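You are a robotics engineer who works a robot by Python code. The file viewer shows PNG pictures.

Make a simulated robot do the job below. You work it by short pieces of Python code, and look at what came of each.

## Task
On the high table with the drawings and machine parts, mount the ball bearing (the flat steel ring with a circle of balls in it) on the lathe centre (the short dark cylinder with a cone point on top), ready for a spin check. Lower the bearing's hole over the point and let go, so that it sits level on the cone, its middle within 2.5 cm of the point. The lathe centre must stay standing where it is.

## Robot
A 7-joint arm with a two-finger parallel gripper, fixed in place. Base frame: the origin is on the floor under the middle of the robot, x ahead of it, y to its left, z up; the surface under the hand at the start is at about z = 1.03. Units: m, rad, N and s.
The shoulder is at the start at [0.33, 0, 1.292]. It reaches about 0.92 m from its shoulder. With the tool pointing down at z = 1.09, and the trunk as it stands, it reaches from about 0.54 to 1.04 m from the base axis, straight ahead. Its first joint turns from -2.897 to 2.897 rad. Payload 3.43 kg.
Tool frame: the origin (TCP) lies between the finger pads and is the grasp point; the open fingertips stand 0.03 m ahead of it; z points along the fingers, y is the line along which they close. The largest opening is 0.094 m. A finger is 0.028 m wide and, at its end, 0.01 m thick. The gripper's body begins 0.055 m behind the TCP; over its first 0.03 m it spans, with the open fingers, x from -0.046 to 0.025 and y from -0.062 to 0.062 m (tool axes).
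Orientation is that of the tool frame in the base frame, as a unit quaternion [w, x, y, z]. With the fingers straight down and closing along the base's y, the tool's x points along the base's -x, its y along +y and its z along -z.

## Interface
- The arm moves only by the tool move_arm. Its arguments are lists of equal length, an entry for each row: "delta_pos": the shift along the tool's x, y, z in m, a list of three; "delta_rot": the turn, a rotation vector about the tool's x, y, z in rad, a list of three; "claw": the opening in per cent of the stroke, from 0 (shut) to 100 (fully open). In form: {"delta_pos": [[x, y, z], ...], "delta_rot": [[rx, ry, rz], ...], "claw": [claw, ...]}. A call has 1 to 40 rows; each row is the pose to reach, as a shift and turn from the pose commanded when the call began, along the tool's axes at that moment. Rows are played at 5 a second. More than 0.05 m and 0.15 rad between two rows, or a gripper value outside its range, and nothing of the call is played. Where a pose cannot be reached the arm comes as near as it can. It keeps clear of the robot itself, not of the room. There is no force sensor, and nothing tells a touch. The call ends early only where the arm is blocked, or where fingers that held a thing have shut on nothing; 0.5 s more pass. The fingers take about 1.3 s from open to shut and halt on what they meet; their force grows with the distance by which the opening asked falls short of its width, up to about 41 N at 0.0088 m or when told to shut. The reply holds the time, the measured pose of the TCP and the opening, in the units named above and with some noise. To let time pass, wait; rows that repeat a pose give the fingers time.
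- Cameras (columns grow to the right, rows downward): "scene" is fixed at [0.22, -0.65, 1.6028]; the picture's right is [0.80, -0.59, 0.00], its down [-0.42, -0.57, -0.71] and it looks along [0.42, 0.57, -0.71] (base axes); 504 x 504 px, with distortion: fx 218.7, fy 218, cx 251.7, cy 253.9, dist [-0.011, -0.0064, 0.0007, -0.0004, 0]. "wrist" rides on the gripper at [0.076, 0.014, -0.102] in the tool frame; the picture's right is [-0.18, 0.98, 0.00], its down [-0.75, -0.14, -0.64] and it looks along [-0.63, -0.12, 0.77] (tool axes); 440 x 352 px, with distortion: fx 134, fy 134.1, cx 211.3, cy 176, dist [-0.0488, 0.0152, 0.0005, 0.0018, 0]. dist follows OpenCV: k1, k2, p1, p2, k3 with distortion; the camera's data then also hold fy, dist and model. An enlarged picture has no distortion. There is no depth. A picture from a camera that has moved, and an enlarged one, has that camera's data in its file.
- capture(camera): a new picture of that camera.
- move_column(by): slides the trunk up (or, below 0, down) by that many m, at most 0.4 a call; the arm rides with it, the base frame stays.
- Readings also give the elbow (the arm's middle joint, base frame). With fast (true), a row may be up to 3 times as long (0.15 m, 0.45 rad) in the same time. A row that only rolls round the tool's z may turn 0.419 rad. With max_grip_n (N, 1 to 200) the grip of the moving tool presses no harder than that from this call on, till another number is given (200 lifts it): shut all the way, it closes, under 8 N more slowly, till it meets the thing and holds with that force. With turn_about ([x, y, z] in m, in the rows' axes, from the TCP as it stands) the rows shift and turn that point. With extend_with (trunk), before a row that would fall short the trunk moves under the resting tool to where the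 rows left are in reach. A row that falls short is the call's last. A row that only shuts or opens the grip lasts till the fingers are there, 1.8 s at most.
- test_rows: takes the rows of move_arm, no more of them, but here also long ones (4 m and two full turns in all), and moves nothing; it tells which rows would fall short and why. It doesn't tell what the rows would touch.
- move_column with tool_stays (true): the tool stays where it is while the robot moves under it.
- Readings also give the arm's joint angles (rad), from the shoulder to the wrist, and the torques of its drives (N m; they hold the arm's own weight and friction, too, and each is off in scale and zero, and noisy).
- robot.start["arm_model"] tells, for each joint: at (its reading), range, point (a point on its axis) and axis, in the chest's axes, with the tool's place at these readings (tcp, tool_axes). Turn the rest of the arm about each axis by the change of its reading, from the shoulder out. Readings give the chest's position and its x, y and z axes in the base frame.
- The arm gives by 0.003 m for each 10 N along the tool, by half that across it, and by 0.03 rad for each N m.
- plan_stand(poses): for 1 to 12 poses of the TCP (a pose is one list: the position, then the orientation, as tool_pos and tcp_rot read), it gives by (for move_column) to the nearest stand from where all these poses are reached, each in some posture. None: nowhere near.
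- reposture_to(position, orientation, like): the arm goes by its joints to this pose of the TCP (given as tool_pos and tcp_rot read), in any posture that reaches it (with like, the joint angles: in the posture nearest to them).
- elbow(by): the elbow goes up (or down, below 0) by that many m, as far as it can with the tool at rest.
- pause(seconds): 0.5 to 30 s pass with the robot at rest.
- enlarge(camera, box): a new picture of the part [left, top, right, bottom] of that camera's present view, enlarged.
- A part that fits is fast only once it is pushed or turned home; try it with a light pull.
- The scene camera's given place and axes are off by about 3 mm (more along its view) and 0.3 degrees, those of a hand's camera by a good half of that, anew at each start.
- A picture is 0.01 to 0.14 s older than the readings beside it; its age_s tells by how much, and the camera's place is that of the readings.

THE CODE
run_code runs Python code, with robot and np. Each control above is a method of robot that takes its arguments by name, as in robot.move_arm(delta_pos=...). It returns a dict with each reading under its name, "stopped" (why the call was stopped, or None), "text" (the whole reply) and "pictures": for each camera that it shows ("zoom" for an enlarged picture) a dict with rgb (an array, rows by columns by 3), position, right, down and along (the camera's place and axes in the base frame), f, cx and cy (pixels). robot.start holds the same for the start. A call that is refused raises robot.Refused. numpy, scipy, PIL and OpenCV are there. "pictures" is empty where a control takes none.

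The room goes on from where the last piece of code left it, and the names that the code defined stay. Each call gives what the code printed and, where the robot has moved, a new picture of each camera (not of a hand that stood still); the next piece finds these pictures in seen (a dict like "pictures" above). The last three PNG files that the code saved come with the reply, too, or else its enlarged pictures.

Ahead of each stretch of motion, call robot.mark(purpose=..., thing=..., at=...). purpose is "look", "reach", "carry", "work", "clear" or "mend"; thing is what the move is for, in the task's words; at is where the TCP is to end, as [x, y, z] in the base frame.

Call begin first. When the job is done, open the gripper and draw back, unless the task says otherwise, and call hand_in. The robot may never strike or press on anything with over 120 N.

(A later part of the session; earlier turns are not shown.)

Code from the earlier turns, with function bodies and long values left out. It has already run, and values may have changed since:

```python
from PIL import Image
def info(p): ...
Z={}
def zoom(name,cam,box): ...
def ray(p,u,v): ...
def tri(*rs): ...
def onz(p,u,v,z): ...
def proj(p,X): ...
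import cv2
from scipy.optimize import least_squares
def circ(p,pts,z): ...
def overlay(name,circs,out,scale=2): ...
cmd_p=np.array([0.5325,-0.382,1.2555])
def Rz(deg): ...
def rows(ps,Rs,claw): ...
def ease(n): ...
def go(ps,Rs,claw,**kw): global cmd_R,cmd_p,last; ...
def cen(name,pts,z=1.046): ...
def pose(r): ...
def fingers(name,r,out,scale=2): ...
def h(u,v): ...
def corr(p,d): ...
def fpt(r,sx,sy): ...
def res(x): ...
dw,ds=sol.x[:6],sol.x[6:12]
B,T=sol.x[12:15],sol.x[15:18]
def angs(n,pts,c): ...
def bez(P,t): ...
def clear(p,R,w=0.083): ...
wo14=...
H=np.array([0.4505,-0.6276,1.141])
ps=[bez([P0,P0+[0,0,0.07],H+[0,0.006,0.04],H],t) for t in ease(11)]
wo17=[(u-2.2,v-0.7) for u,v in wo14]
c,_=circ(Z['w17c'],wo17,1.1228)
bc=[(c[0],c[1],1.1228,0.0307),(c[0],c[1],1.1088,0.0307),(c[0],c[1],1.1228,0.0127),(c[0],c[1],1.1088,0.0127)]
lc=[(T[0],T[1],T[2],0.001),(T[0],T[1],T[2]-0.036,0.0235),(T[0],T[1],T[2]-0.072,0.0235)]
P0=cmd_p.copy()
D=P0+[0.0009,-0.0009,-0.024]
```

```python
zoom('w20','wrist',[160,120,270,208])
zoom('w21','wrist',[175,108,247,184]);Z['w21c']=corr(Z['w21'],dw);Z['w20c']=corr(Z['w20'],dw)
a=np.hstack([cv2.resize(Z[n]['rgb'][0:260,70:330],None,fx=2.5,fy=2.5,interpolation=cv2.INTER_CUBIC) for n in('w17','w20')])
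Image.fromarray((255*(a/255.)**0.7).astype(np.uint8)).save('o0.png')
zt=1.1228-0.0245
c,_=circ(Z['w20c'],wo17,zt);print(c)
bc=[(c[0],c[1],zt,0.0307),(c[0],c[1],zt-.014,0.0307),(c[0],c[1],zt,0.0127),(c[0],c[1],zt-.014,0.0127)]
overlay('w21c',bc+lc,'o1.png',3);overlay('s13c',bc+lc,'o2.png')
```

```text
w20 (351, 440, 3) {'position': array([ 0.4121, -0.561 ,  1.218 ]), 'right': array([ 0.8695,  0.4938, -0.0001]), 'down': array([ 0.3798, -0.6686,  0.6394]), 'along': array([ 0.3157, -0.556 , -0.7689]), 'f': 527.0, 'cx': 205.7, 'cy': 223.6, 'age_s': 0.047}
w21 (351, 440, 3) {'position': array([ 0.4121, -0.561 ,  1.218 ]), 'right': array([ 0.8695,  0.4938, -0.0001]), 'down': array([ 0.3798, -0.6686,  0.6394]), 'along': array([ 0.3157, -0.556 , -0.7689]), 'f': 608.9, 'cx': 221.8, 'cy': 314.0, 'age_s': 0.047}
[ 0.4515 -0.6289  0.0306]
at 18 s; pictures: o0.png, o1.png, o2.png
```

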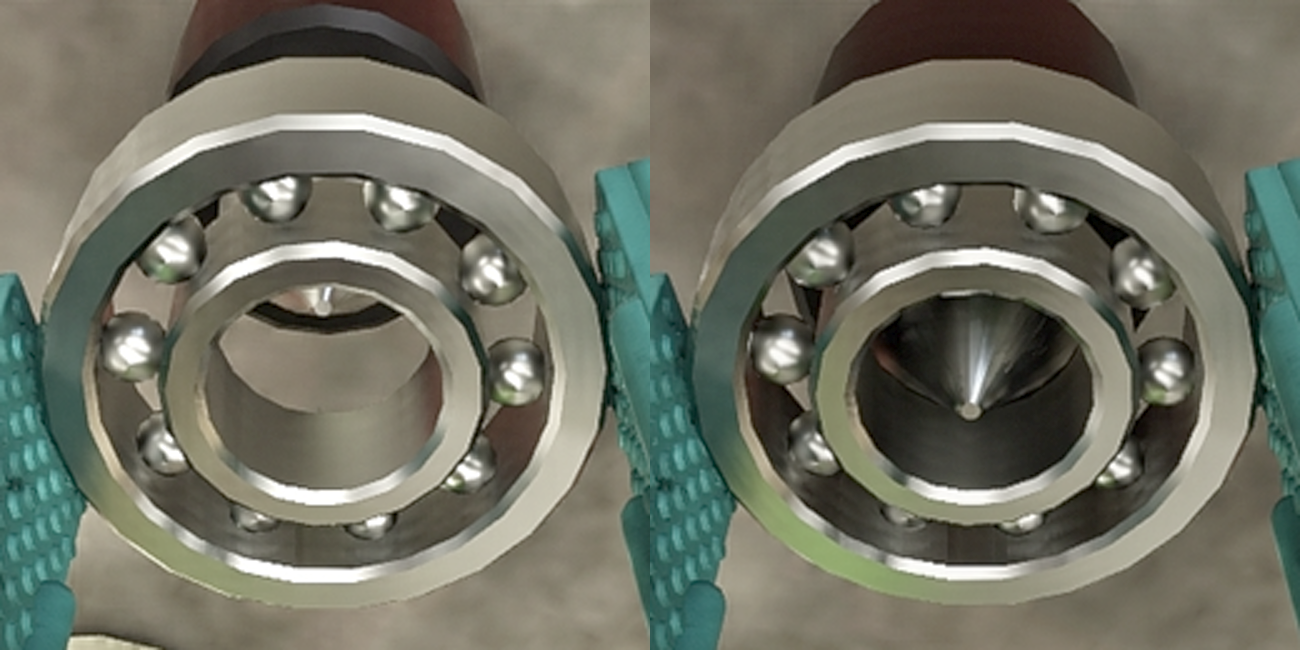

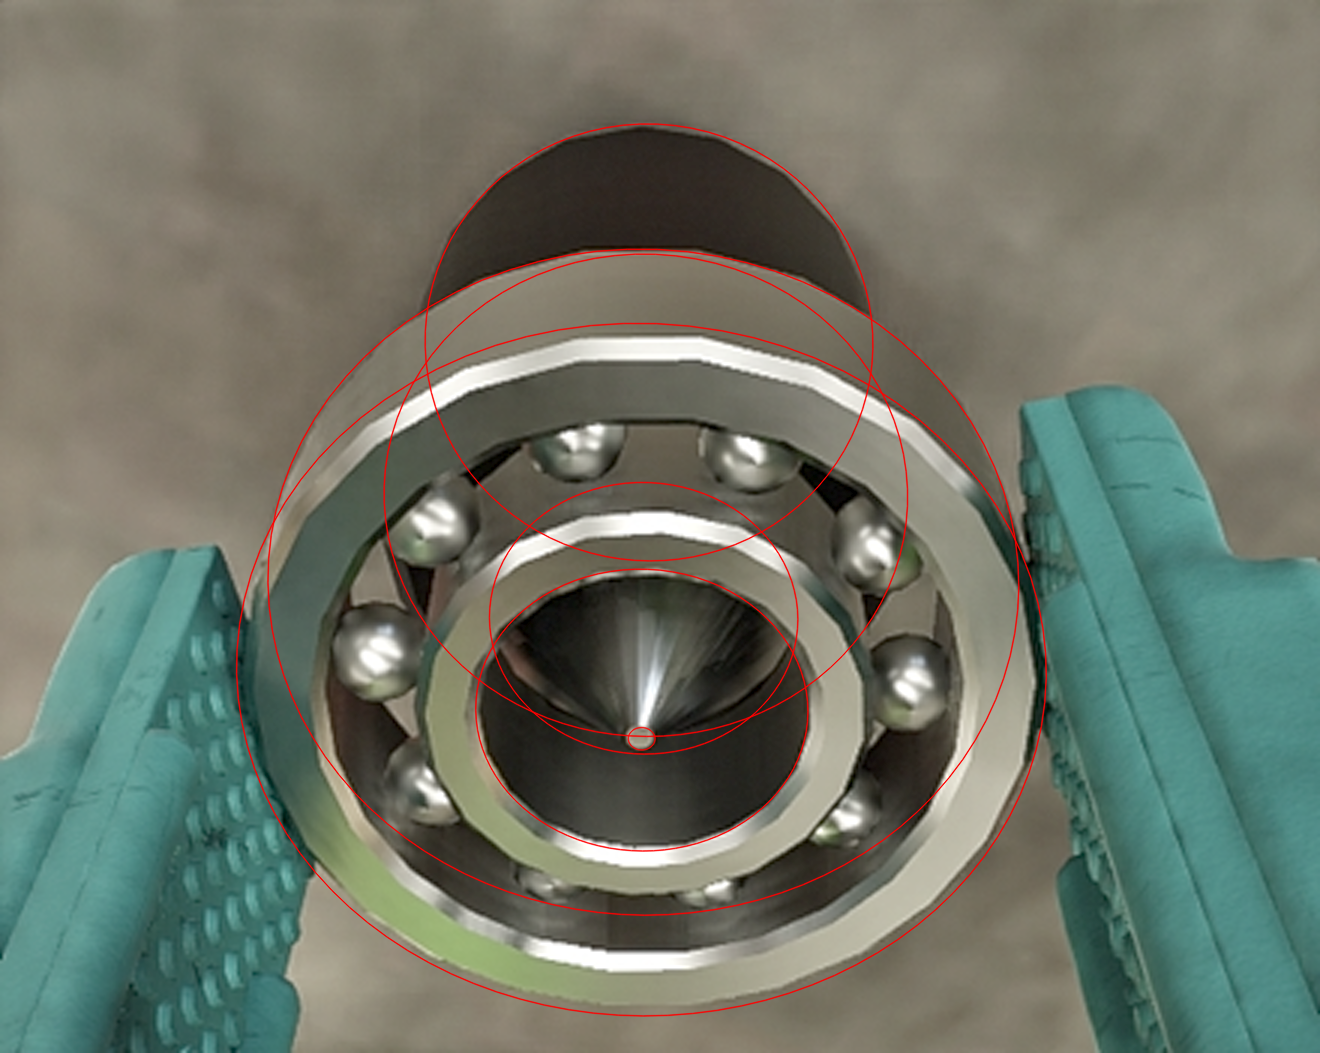

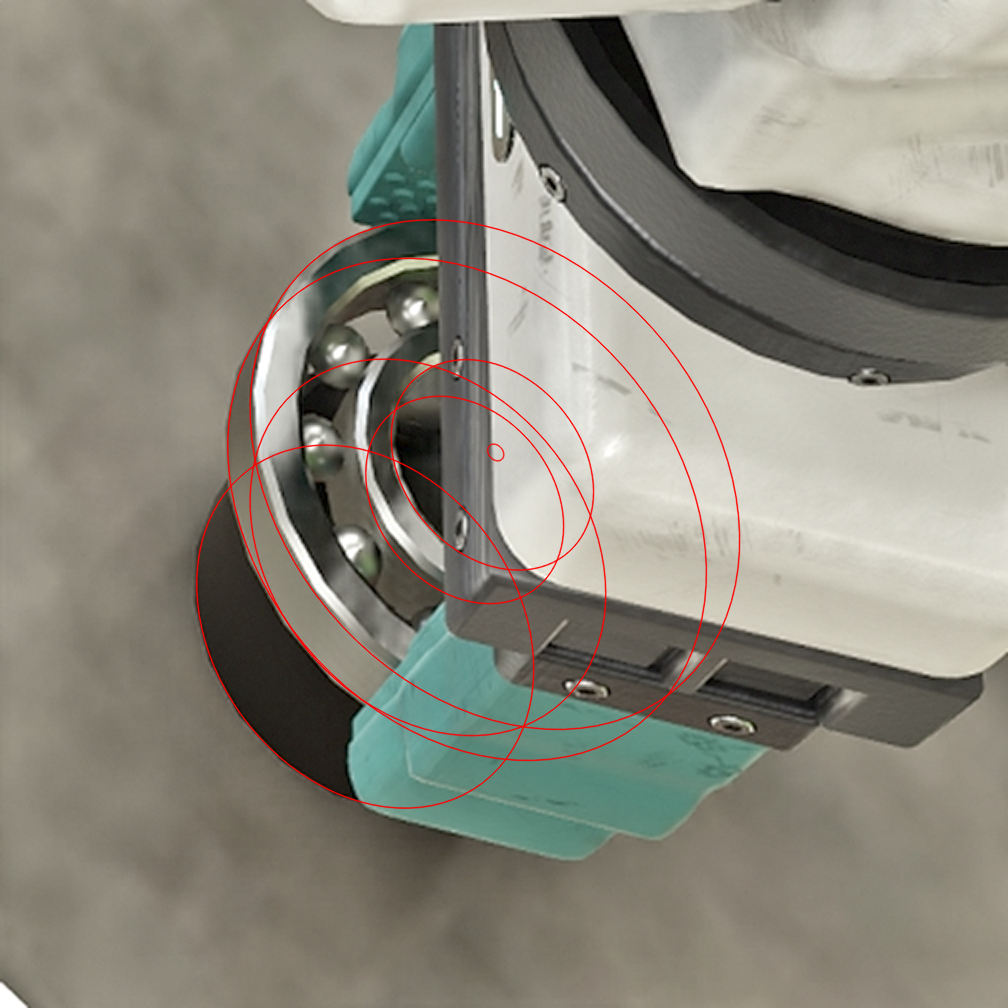

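```python
def half(n,a,b):
    o,d1=ray(Z[n],*a);o,d2=ray(Z[n],*b);nn=np.cross(d1,d2);nn/=np.linalg.norm(nn);return np.degrees(np.arcsin(abs(nn[2])))
print(half('w7c',h(133,432),h(144,285)),half('w7c',h(158,461),h(320,555)),half('w3c',h(104,413),h(143,292)),half('w3c',h(123,433),h(310,503)),half('w11c',(0,246),(125,277)))
zoom('w22','wrist',[190,140,230,172]);Z['w22c']=corr(Z['w22'],dw)
a=cv2.resize(Z['w22']['rgb'],None,fx=3,fy=3,interpolation=cv2.INTER_CUBIC)
Image.fromarray((255*(a/255.)**0.5).astype(np.uint8)).save('o1.png')
a=cv2.resize(Z['w7']['rgb'][80:310,40:290],None,fx=4,fy=4,interpolation=cv2.INTER_CUBIC)
Image.fromarray(a).save('o2.png')
o,d=ray(Z['w19c'],212,229.5);print('view angle',np.degrees(np.arccos(-d[2])))
def t3(u,v): return ((u+.5)/3-.5,(v+.5)/3-.5)
pts=[t3(*p) for p in [(495,640),(512,675),(548,710),(594,732),(645,741),(697,736),(742,715),(777,683),(791,655)]]
for z in (1.107,1.108,1.109,1.11): print(z,circ(Z['w18c'],pts,z))
pts=[t3(*p) for p in [(478,700),(488,750),(520,797),(572,833),(635,847),(700,840),(756,808),(795,762),(808,710)]]
for z in (1.122,1.123): print(z,circ(Z['w18c'],pts,z))
```

```text
29.279121809213752 29.780804035955743 29.275449701816022 29.37211007106446 34.73539610175319
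w22 (351, 440, 3) {'position': array([ 0.4121, -0.561 ,  1.218 ]), 'right': array([ 0.8695,  0.4938, -0.0001]), 'down': array([ 0.3798, -0.6686,  0.6394]), 'along': array([ 0.3157, -0.556 , -0.7689]), 'f': 1462.6, 'cx': 234.6, 'cy': 394.5, 'age_s': 0.047}
view angle 33.4556799618836
1.107 (array([ 0.4514, -0.6284,  0.0131]), np.float64(9.82619303506991e-05))
1.108 (array([ 0.4511, -0.6279,  0.013 ]), np.float64(9.753000053644355e-05))
1.109 (array([ 0.4509, -0.6274,  0.0129]), np.float64(9.679808972531731e-05))
1.11 (array([ 0.4506, -0.6269,  0.0128]), np.float64(9.60661993604546e-05))
1.122 (array([ 0.4516, -0.6291,  0.0127]), np.float64(8.200021953975478e-05))
1.123 (array([ 0.4513, -0.6285,  0.0126]), np.float64(8.13128051010494e-05))
at 18 s; pictures: w22.png, o1.png, o2.png
```

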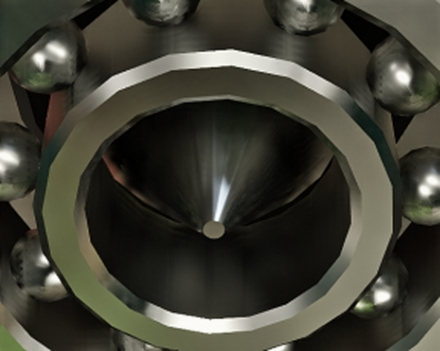

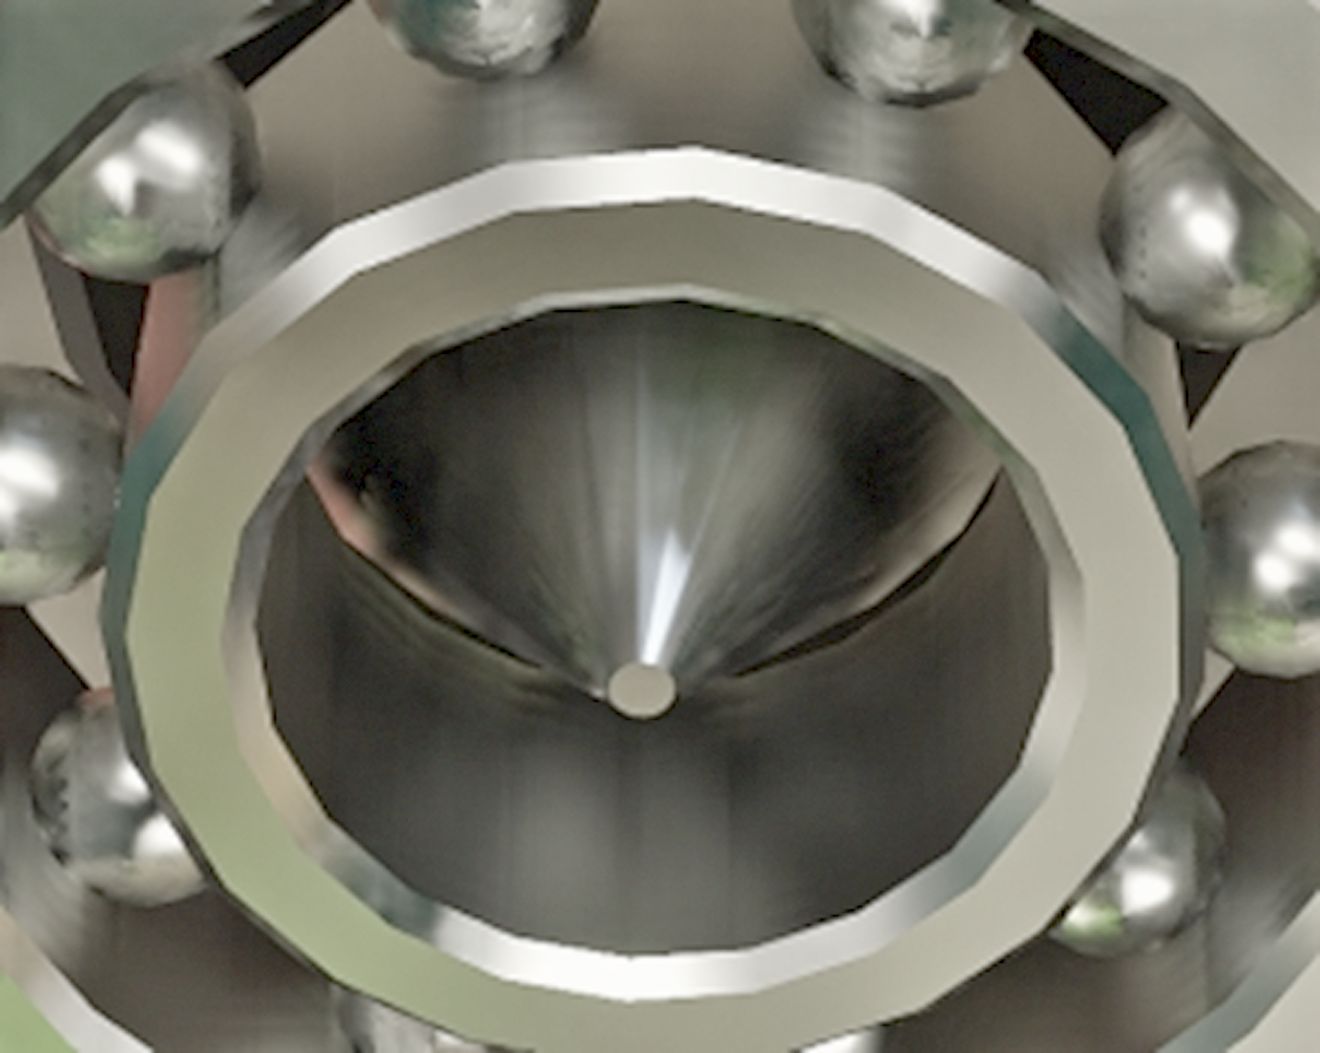

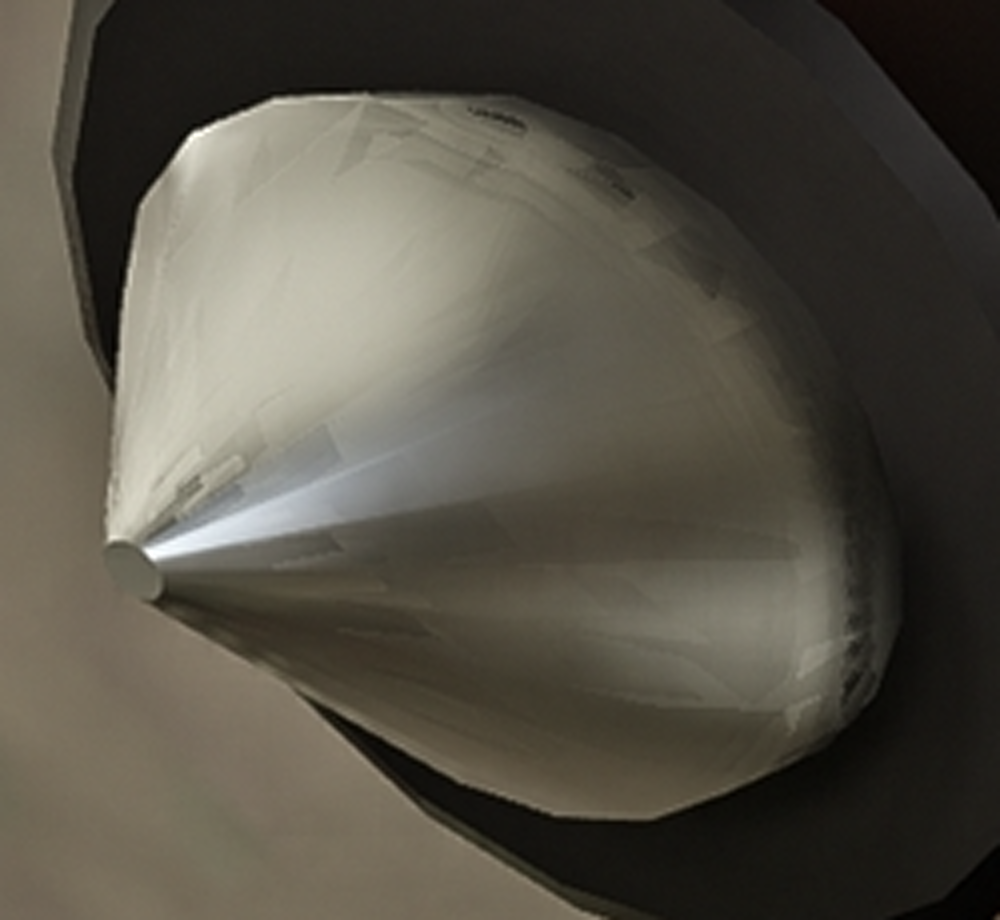

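```python
robot.mark(purpose='clear',thing='ball bearing',at=cmd_p.tolist())
go([cmd_p.copy()],Rz(-50),90)
rel=last
zoom('w23','wrist',[160,120,270,208]);Z['w23c']=corr(Z['w23'],dw)
zoom('s14','scene',[305,340,365,400])
a=np.hstack([cv2.resize(Z[n]['rgb'][0:260,70:330],None,fx=2.5,fy=2.5,interpolation=cv2.INTER_CUBIC) for n in('w20','w23')])
Image.fromarray((255*(a/255.)**0.7).astype(np.uint8)).save('o0.png')
```

```text
None t: 18.9
tool_pos: [0.451, -0.6281, 1.1157]
tcp_rot: [-0.001, 0.421, 0.907, 0.001]
width: 0.0843
joint angles: [0.834, 1.625, 1.562, 1.33, 1.518, 1.595, 1.845]
joint torques: [-0.88, 25.19, -7.58, -0.84, 0.98, -0.04, -0.01]
elbow: [0.5481, -0.3016, 1.3138]
joints allow a turn about the tool's z of: [1.047, -4.887]
trunk travel left (down, up): [-0.487, 0.123]
chest position: [0.3303, -0.0015, 1.2915]
chest axes: [[1.0, 0.0, -0.0001], [0.0, 1.0, 0.0001], [0.0001, -0.0001, 1.0]]
w23 (351, 440, 3) {'position': array([ 0.4134, -0.5619,  1.2176]), 'right': array([0.8699, 0.4933, 0.0011]), 'down': array([ 0.3782, -0.6685,  0.6403]), 'along': array([ 0.3166, -0.5567, -0.768 ]), 'f': 527.0, 'cx': 205.7, 'cy': 223.6, 'age_s': 0.046}
s14 (504, 504, 3) {'position': array([ 0.22  , -0.65  ,  1.6028]), 'right': array([ 0.8046, -0.5938,  0.    ]), 'down': array([-0.4197, -0.5688, -0.7073]), 'along': array([ 0.42  ,  0.5692, -0.7069]), 'f': 1791.7, 'cx': -436.4, 'cy': -709.4, 'age_s': 0.092}
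at 19 s; pictures: scene, wrist, w23.png, s14.png, o0.png
```

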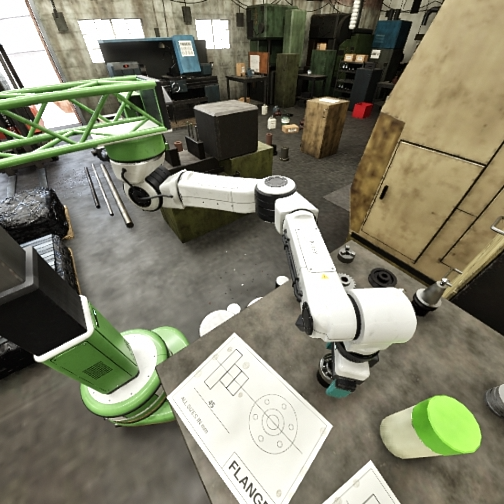

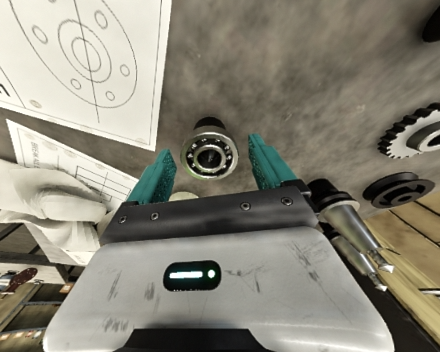

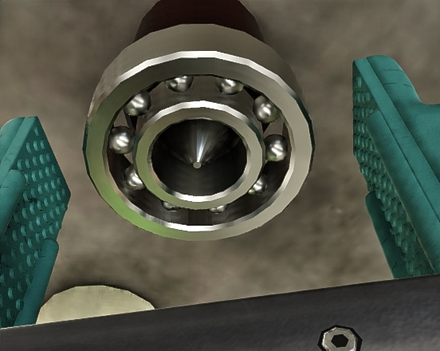

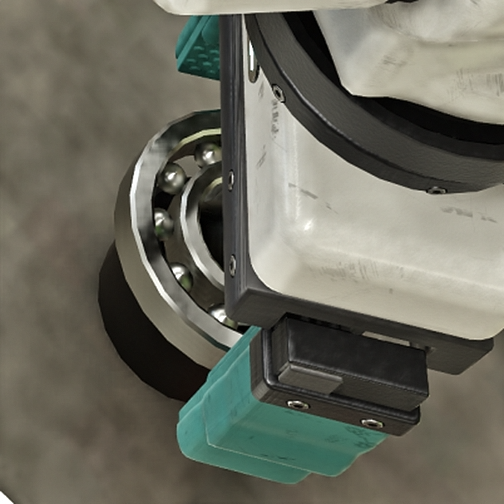

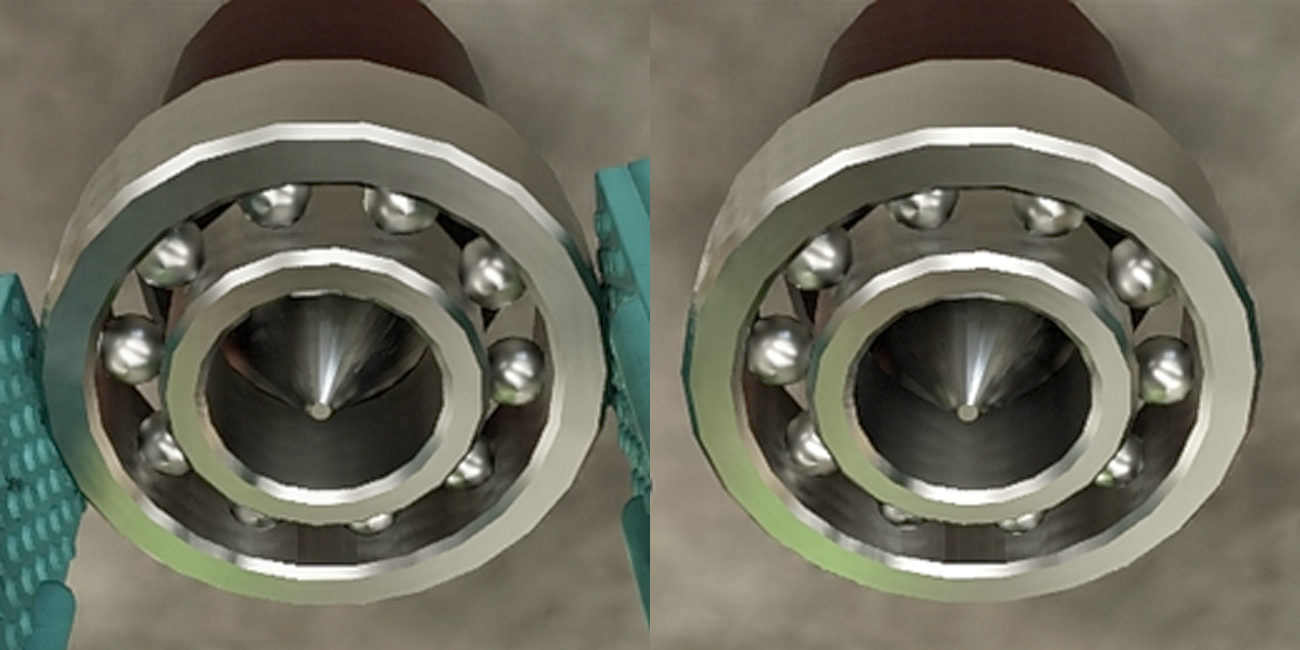

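```python
P0=cmd_p.copy();E=np.array([0.485,-0.53,1.24])
s=ease(10)
ps=[bez([P0,P0+[0,0,0.075],P0+[0,0,0.12],E],t) for t in s]
tr=robot.test_rows(**rows(ps,Rz(-50),100))['text'];print(tr);assert 'every row' in tr
robot.mark(purpose='clear',thing='ball bearing',at=E.tolist())
go(ps,Rz(-50),100)
zoom('s15','scene',[307,349,357,399]);Z['s15c']=corr(Z['s15'],ds)
w=robot.capture(camera='wrist')['pictures']['wrist']
u,v=proj(corr(w,dw),T-[0,0,0.025])[0];u=int(u);v=int(v)
zoom('w24','wrist',[u-35,v-28,u+35,v+28]);Z['w24c']=corr(Z['w24'],dw)
print(proj(Z['s15c'],T),proj(Z['w24c'],T))
```

```text
every row is in reach
None t: 21.3
tool_pos: [0.4865, -0.5306, 1.2414]
tcp_rot: [-0.001, 0.421, 0.907, 0.0]
width: 0.0941
joint angles: [0.55, 1.785, 1.361, 1.684, 1.33, 1.749, 1.733]
joint torques: [-0.38, 20.37, -7.81, -2.02, 0.92, -0.01, -0.02]
elbow: [0.618, -0.2213, 1.379]
joints allow a turn about the tool's z of: [1.222, -3.316]
trunk travel left (down, up): [-0.487, 0.123]
chest position: [0.3303, -0.0015, 1.2914]
chest axes: [[1.0, -0.0001, -0.0002], [0.0001, 1.0, 0.0001], [0.0002, -0.0001, 1.0]]
s15 (504, 504, 3) {'position': array([ 0.22  , -0.65  ,  1.6028]), 'right': array([ 0.8046, -0.5938,  0.    ]), 'down': array([-0.4197, -0.5688, -0.7073]), 'along': array([ 0.42  ,  0.5692, -0.7069]), 'f': 2151.3, 'cx': -544.3, 'cy': -941.3, 'age_s': 0.089}
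w24 (351, 440, 3) {'position': array([ 0.4475, -0.4643,  1.3424]), 'right': array([ 0.8704,  0.4925, -0.0009]), 'down': array([ 0.378 , -0.6667,  0.6423]), 'along': array([ 0.3157, -0.5593, -0.7664]), 'f': 820.2, 'cx': 453.5, 'cy': 350.6, 'age_s': 0.044}
[[276.6925 181.5184]] [[214.9274 216.5336]]
at 21 s; pictures: scene, wrist, s15.png, w24.png
```

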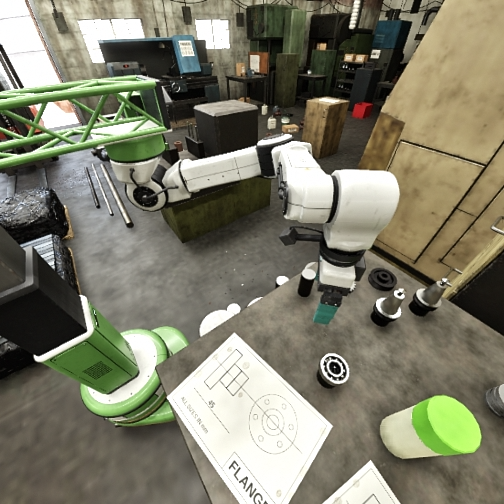

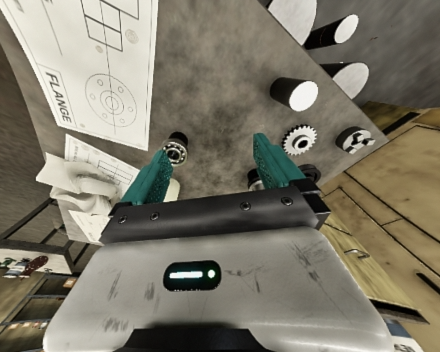

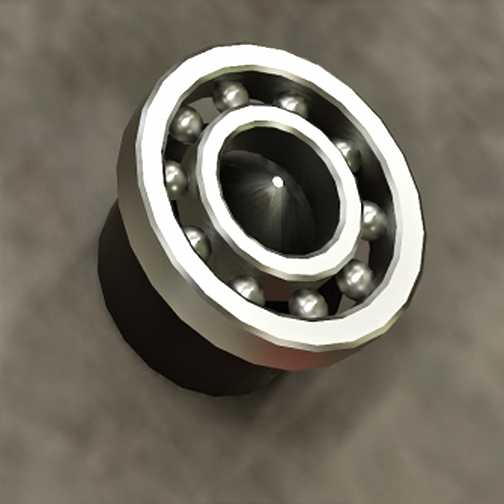

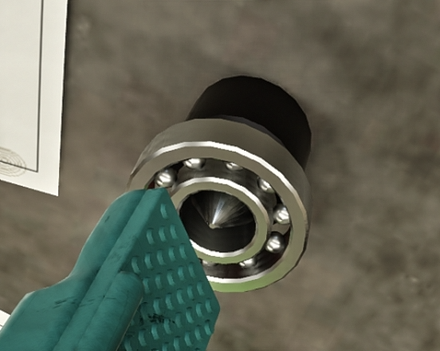

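```python
import time
def fit3(n,z0,rad=None):
    p=Z[n];m=(p['rgb'].min(2)>240).astype(np.uint8)
    cs,_=cv2.findContours(m,cv2.RETR_LIST,cv2.CHAIN_APPROX_NONE);cs=sorted(cs,key=len)[::-1][:4]
    D=[np.array([ray(p,*q)[1] for q in c[:,0,:]]) for c in cs];o=p['position']
    def f(x):
        nn=np.array([x[3],x[4],1]);out=[]
        for d,r in zip(D,x[5:]):
            P=o+d*(((x[:3]-o)@nn)/(d@nn))[:,None];out.append(np.linalg.norm(P-x[:3],axis=1)-r)
        out.append(np.full(200,(x[2]-z0) if rad is None else (x[5]+x[6]-rad)))
        return np.concatenate(out)
    s=least_squares(f,np.r_[onz(p,*cs[0][:,0].mean(0),z0),0,0,.03,.026,.017,.014],loss='soft_l1',f_scale=2e-4)
    print(n,s.x,'tilt',np.degrees(np.hypot(*s.x[3:5])));return s.x
x0=fit3('s2c',1.046);x1=fit3('s15c',1.098,x0[5]+x0[6])
print('middle to point',np.linalg.norm(x1[:3]-[0,0,0.0075]-T))
time.sleep(3)
zoom('s16','scene',[307,349,357,399]);Z['s16c']=corr(Z['s16'],ds)
x2=fit3('s16c',1.098,x0[5]+x0[6])
zoom('s17','scene',[270,230,470,430])
Image.fromarray(np.hstack([Z['s0']['rgb'],Z['s17']['rgb']])).save('cmp.png')
```

```text
s2c [ 0.5505 -0.5776  1.046  -0.      0.0007  0.0298  0.026   0.0167  0.0141] tilt 0.03968928227106169
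s15c [ 0.5001 -0.6255  0.9958  0.0568 -0.0454  0.0355  0.0202  0.017   0.0315] tilt 4.164821608435472
middle to point 0.12350262264448532
s16 (504, 504, 3) {'position': array([ 0.22  , -0.65  ,  1.6028]), 'right': array([ 0.8046, -0.5938,  0.    ]), 'down': array([-0.4197, -0.5688, -0.7073]), 'along': array([ 0.42  ,  0.5692, -0.7069]), 'f': 2151.3, 'cx': -544.3, 'cy': -941.3, 'age_s': 0.089}
s16c [ 0.5    -0.6255  0.9959  0.0569 -0.0439  0.0355  0.0202  0.017   0.0315] tilt 4.115293384781326
s17 (504, 504, 3) {'position': array([ 0.22  , -0.65  ,  1.6028]), 'right': array([ 0.8046, -0.5938,  0.    ]), 'down': array([-0.4197, -0.5688, -0.7073]), 'along': array([ 0.42  ,  0.5692, -0.7069]), 'f': 526.7, 'cx': -44.1, 'cy': 60.3, 'age_s': 0.089}
at 21 s; pictures: s16.png, s17.png, cmp.png
```

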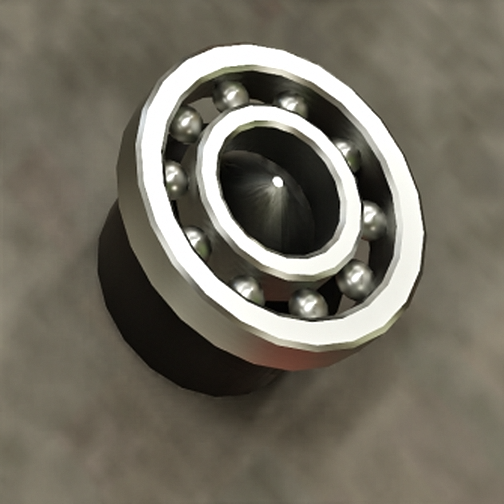

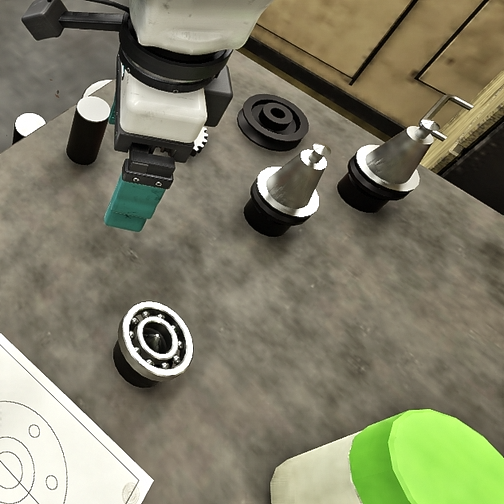

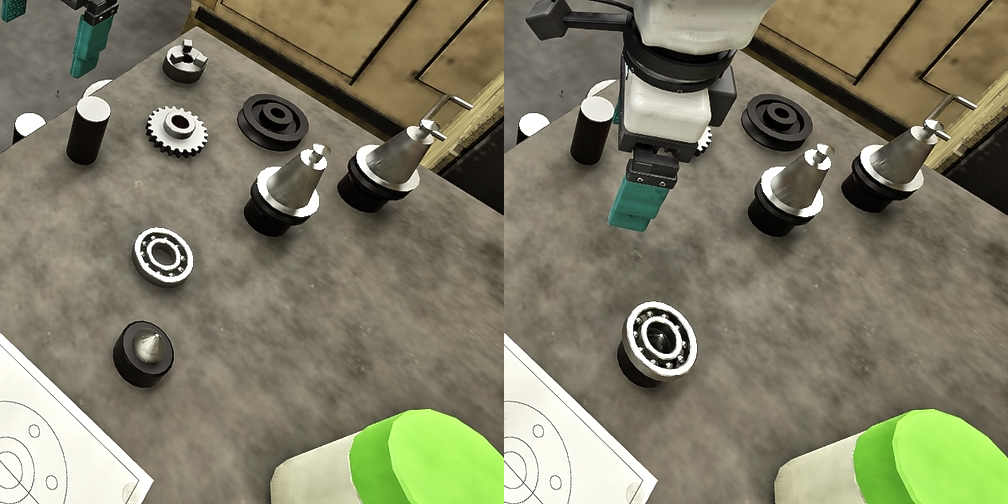

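```python
def fit4(n):
    p=Z[n];m=(p['rgb'].min(2)>235).astype(np.uint8)
    cs,_=cv2.findContours(m,cv2.RETR_LIST,cv2.CHAIN_APPROX_NONE)
    d=np.array([ray(p,*q)[1] for c in cs if len(c)>150 for q in c[:,0,:]]);o=p['position']
    def f(x):
        nn=np.array([x[3],x[4],1]);P=o+d*(((x[:3]-o)@nn)/(d@nn))[:,None]
        e=np.linalg.norm(P-x[:3],axis=1)[:,None]-x0[5:];return e[np.arange(len(e)),abs(e).argmin(1)]
    s=least_squares(f,np.r_[onz(p,279,191,1.098),0.04,-0.04],loss='cauchy',f_scale=2e-4,x_scale=[1,1,1,30,30])
    print(n,s.x,'tilt',np.degrees(np.hypot(*s.x[3:5])),'res',np.median(abs(s.fun)),'middle to point',np.linalg.norm(s.x[:3]-[0,0,0.0075]-T))
fit4('s15c')
print(robot.pause(seconds=4)['t'])
zoom('s18','scene',[307,349,357,399]);Z['s18c']=corr(Z['s18'],ds);fit4('s18c')
```

```text
s15c [ 0.4532 -0.6296  1.0969  0.0433 -0.0497] tilt 3.7746379857365207 res 8.023649425538144e-05 middle to point 0.012509603174538567
25.3
s18 (504, 504, 3) {'position': array([ 0.22  , -0.65  ,  1.6028]), 'right': array([ 0.8046, -0.5938,  0.    ]), 'down': array([-0.4197, -0.5688, -0.7073]), 'along': array([ 0.42  ,  0.5692, -0.7069]), 'f': 2151.3, 'cx': -544.3, 'cy': -941.3, 'age_s': 0.085}
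s18c [ 0.4531 -0.6296  1.0972  0.0447 -0.0491] tilt 3.806065111001255 res 8.140970959237548e-05 middle to point 0.012185776081463562
at 25 s; pictures: scene, wrist, s18.png
```

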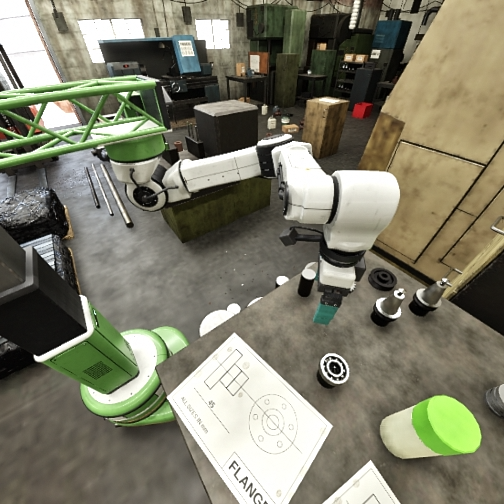

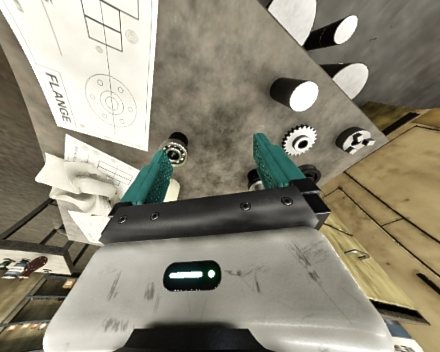

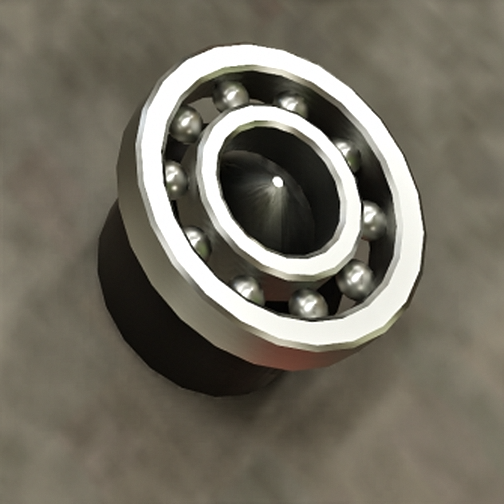

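Request:
hand_in()

```text
Handed in.
```

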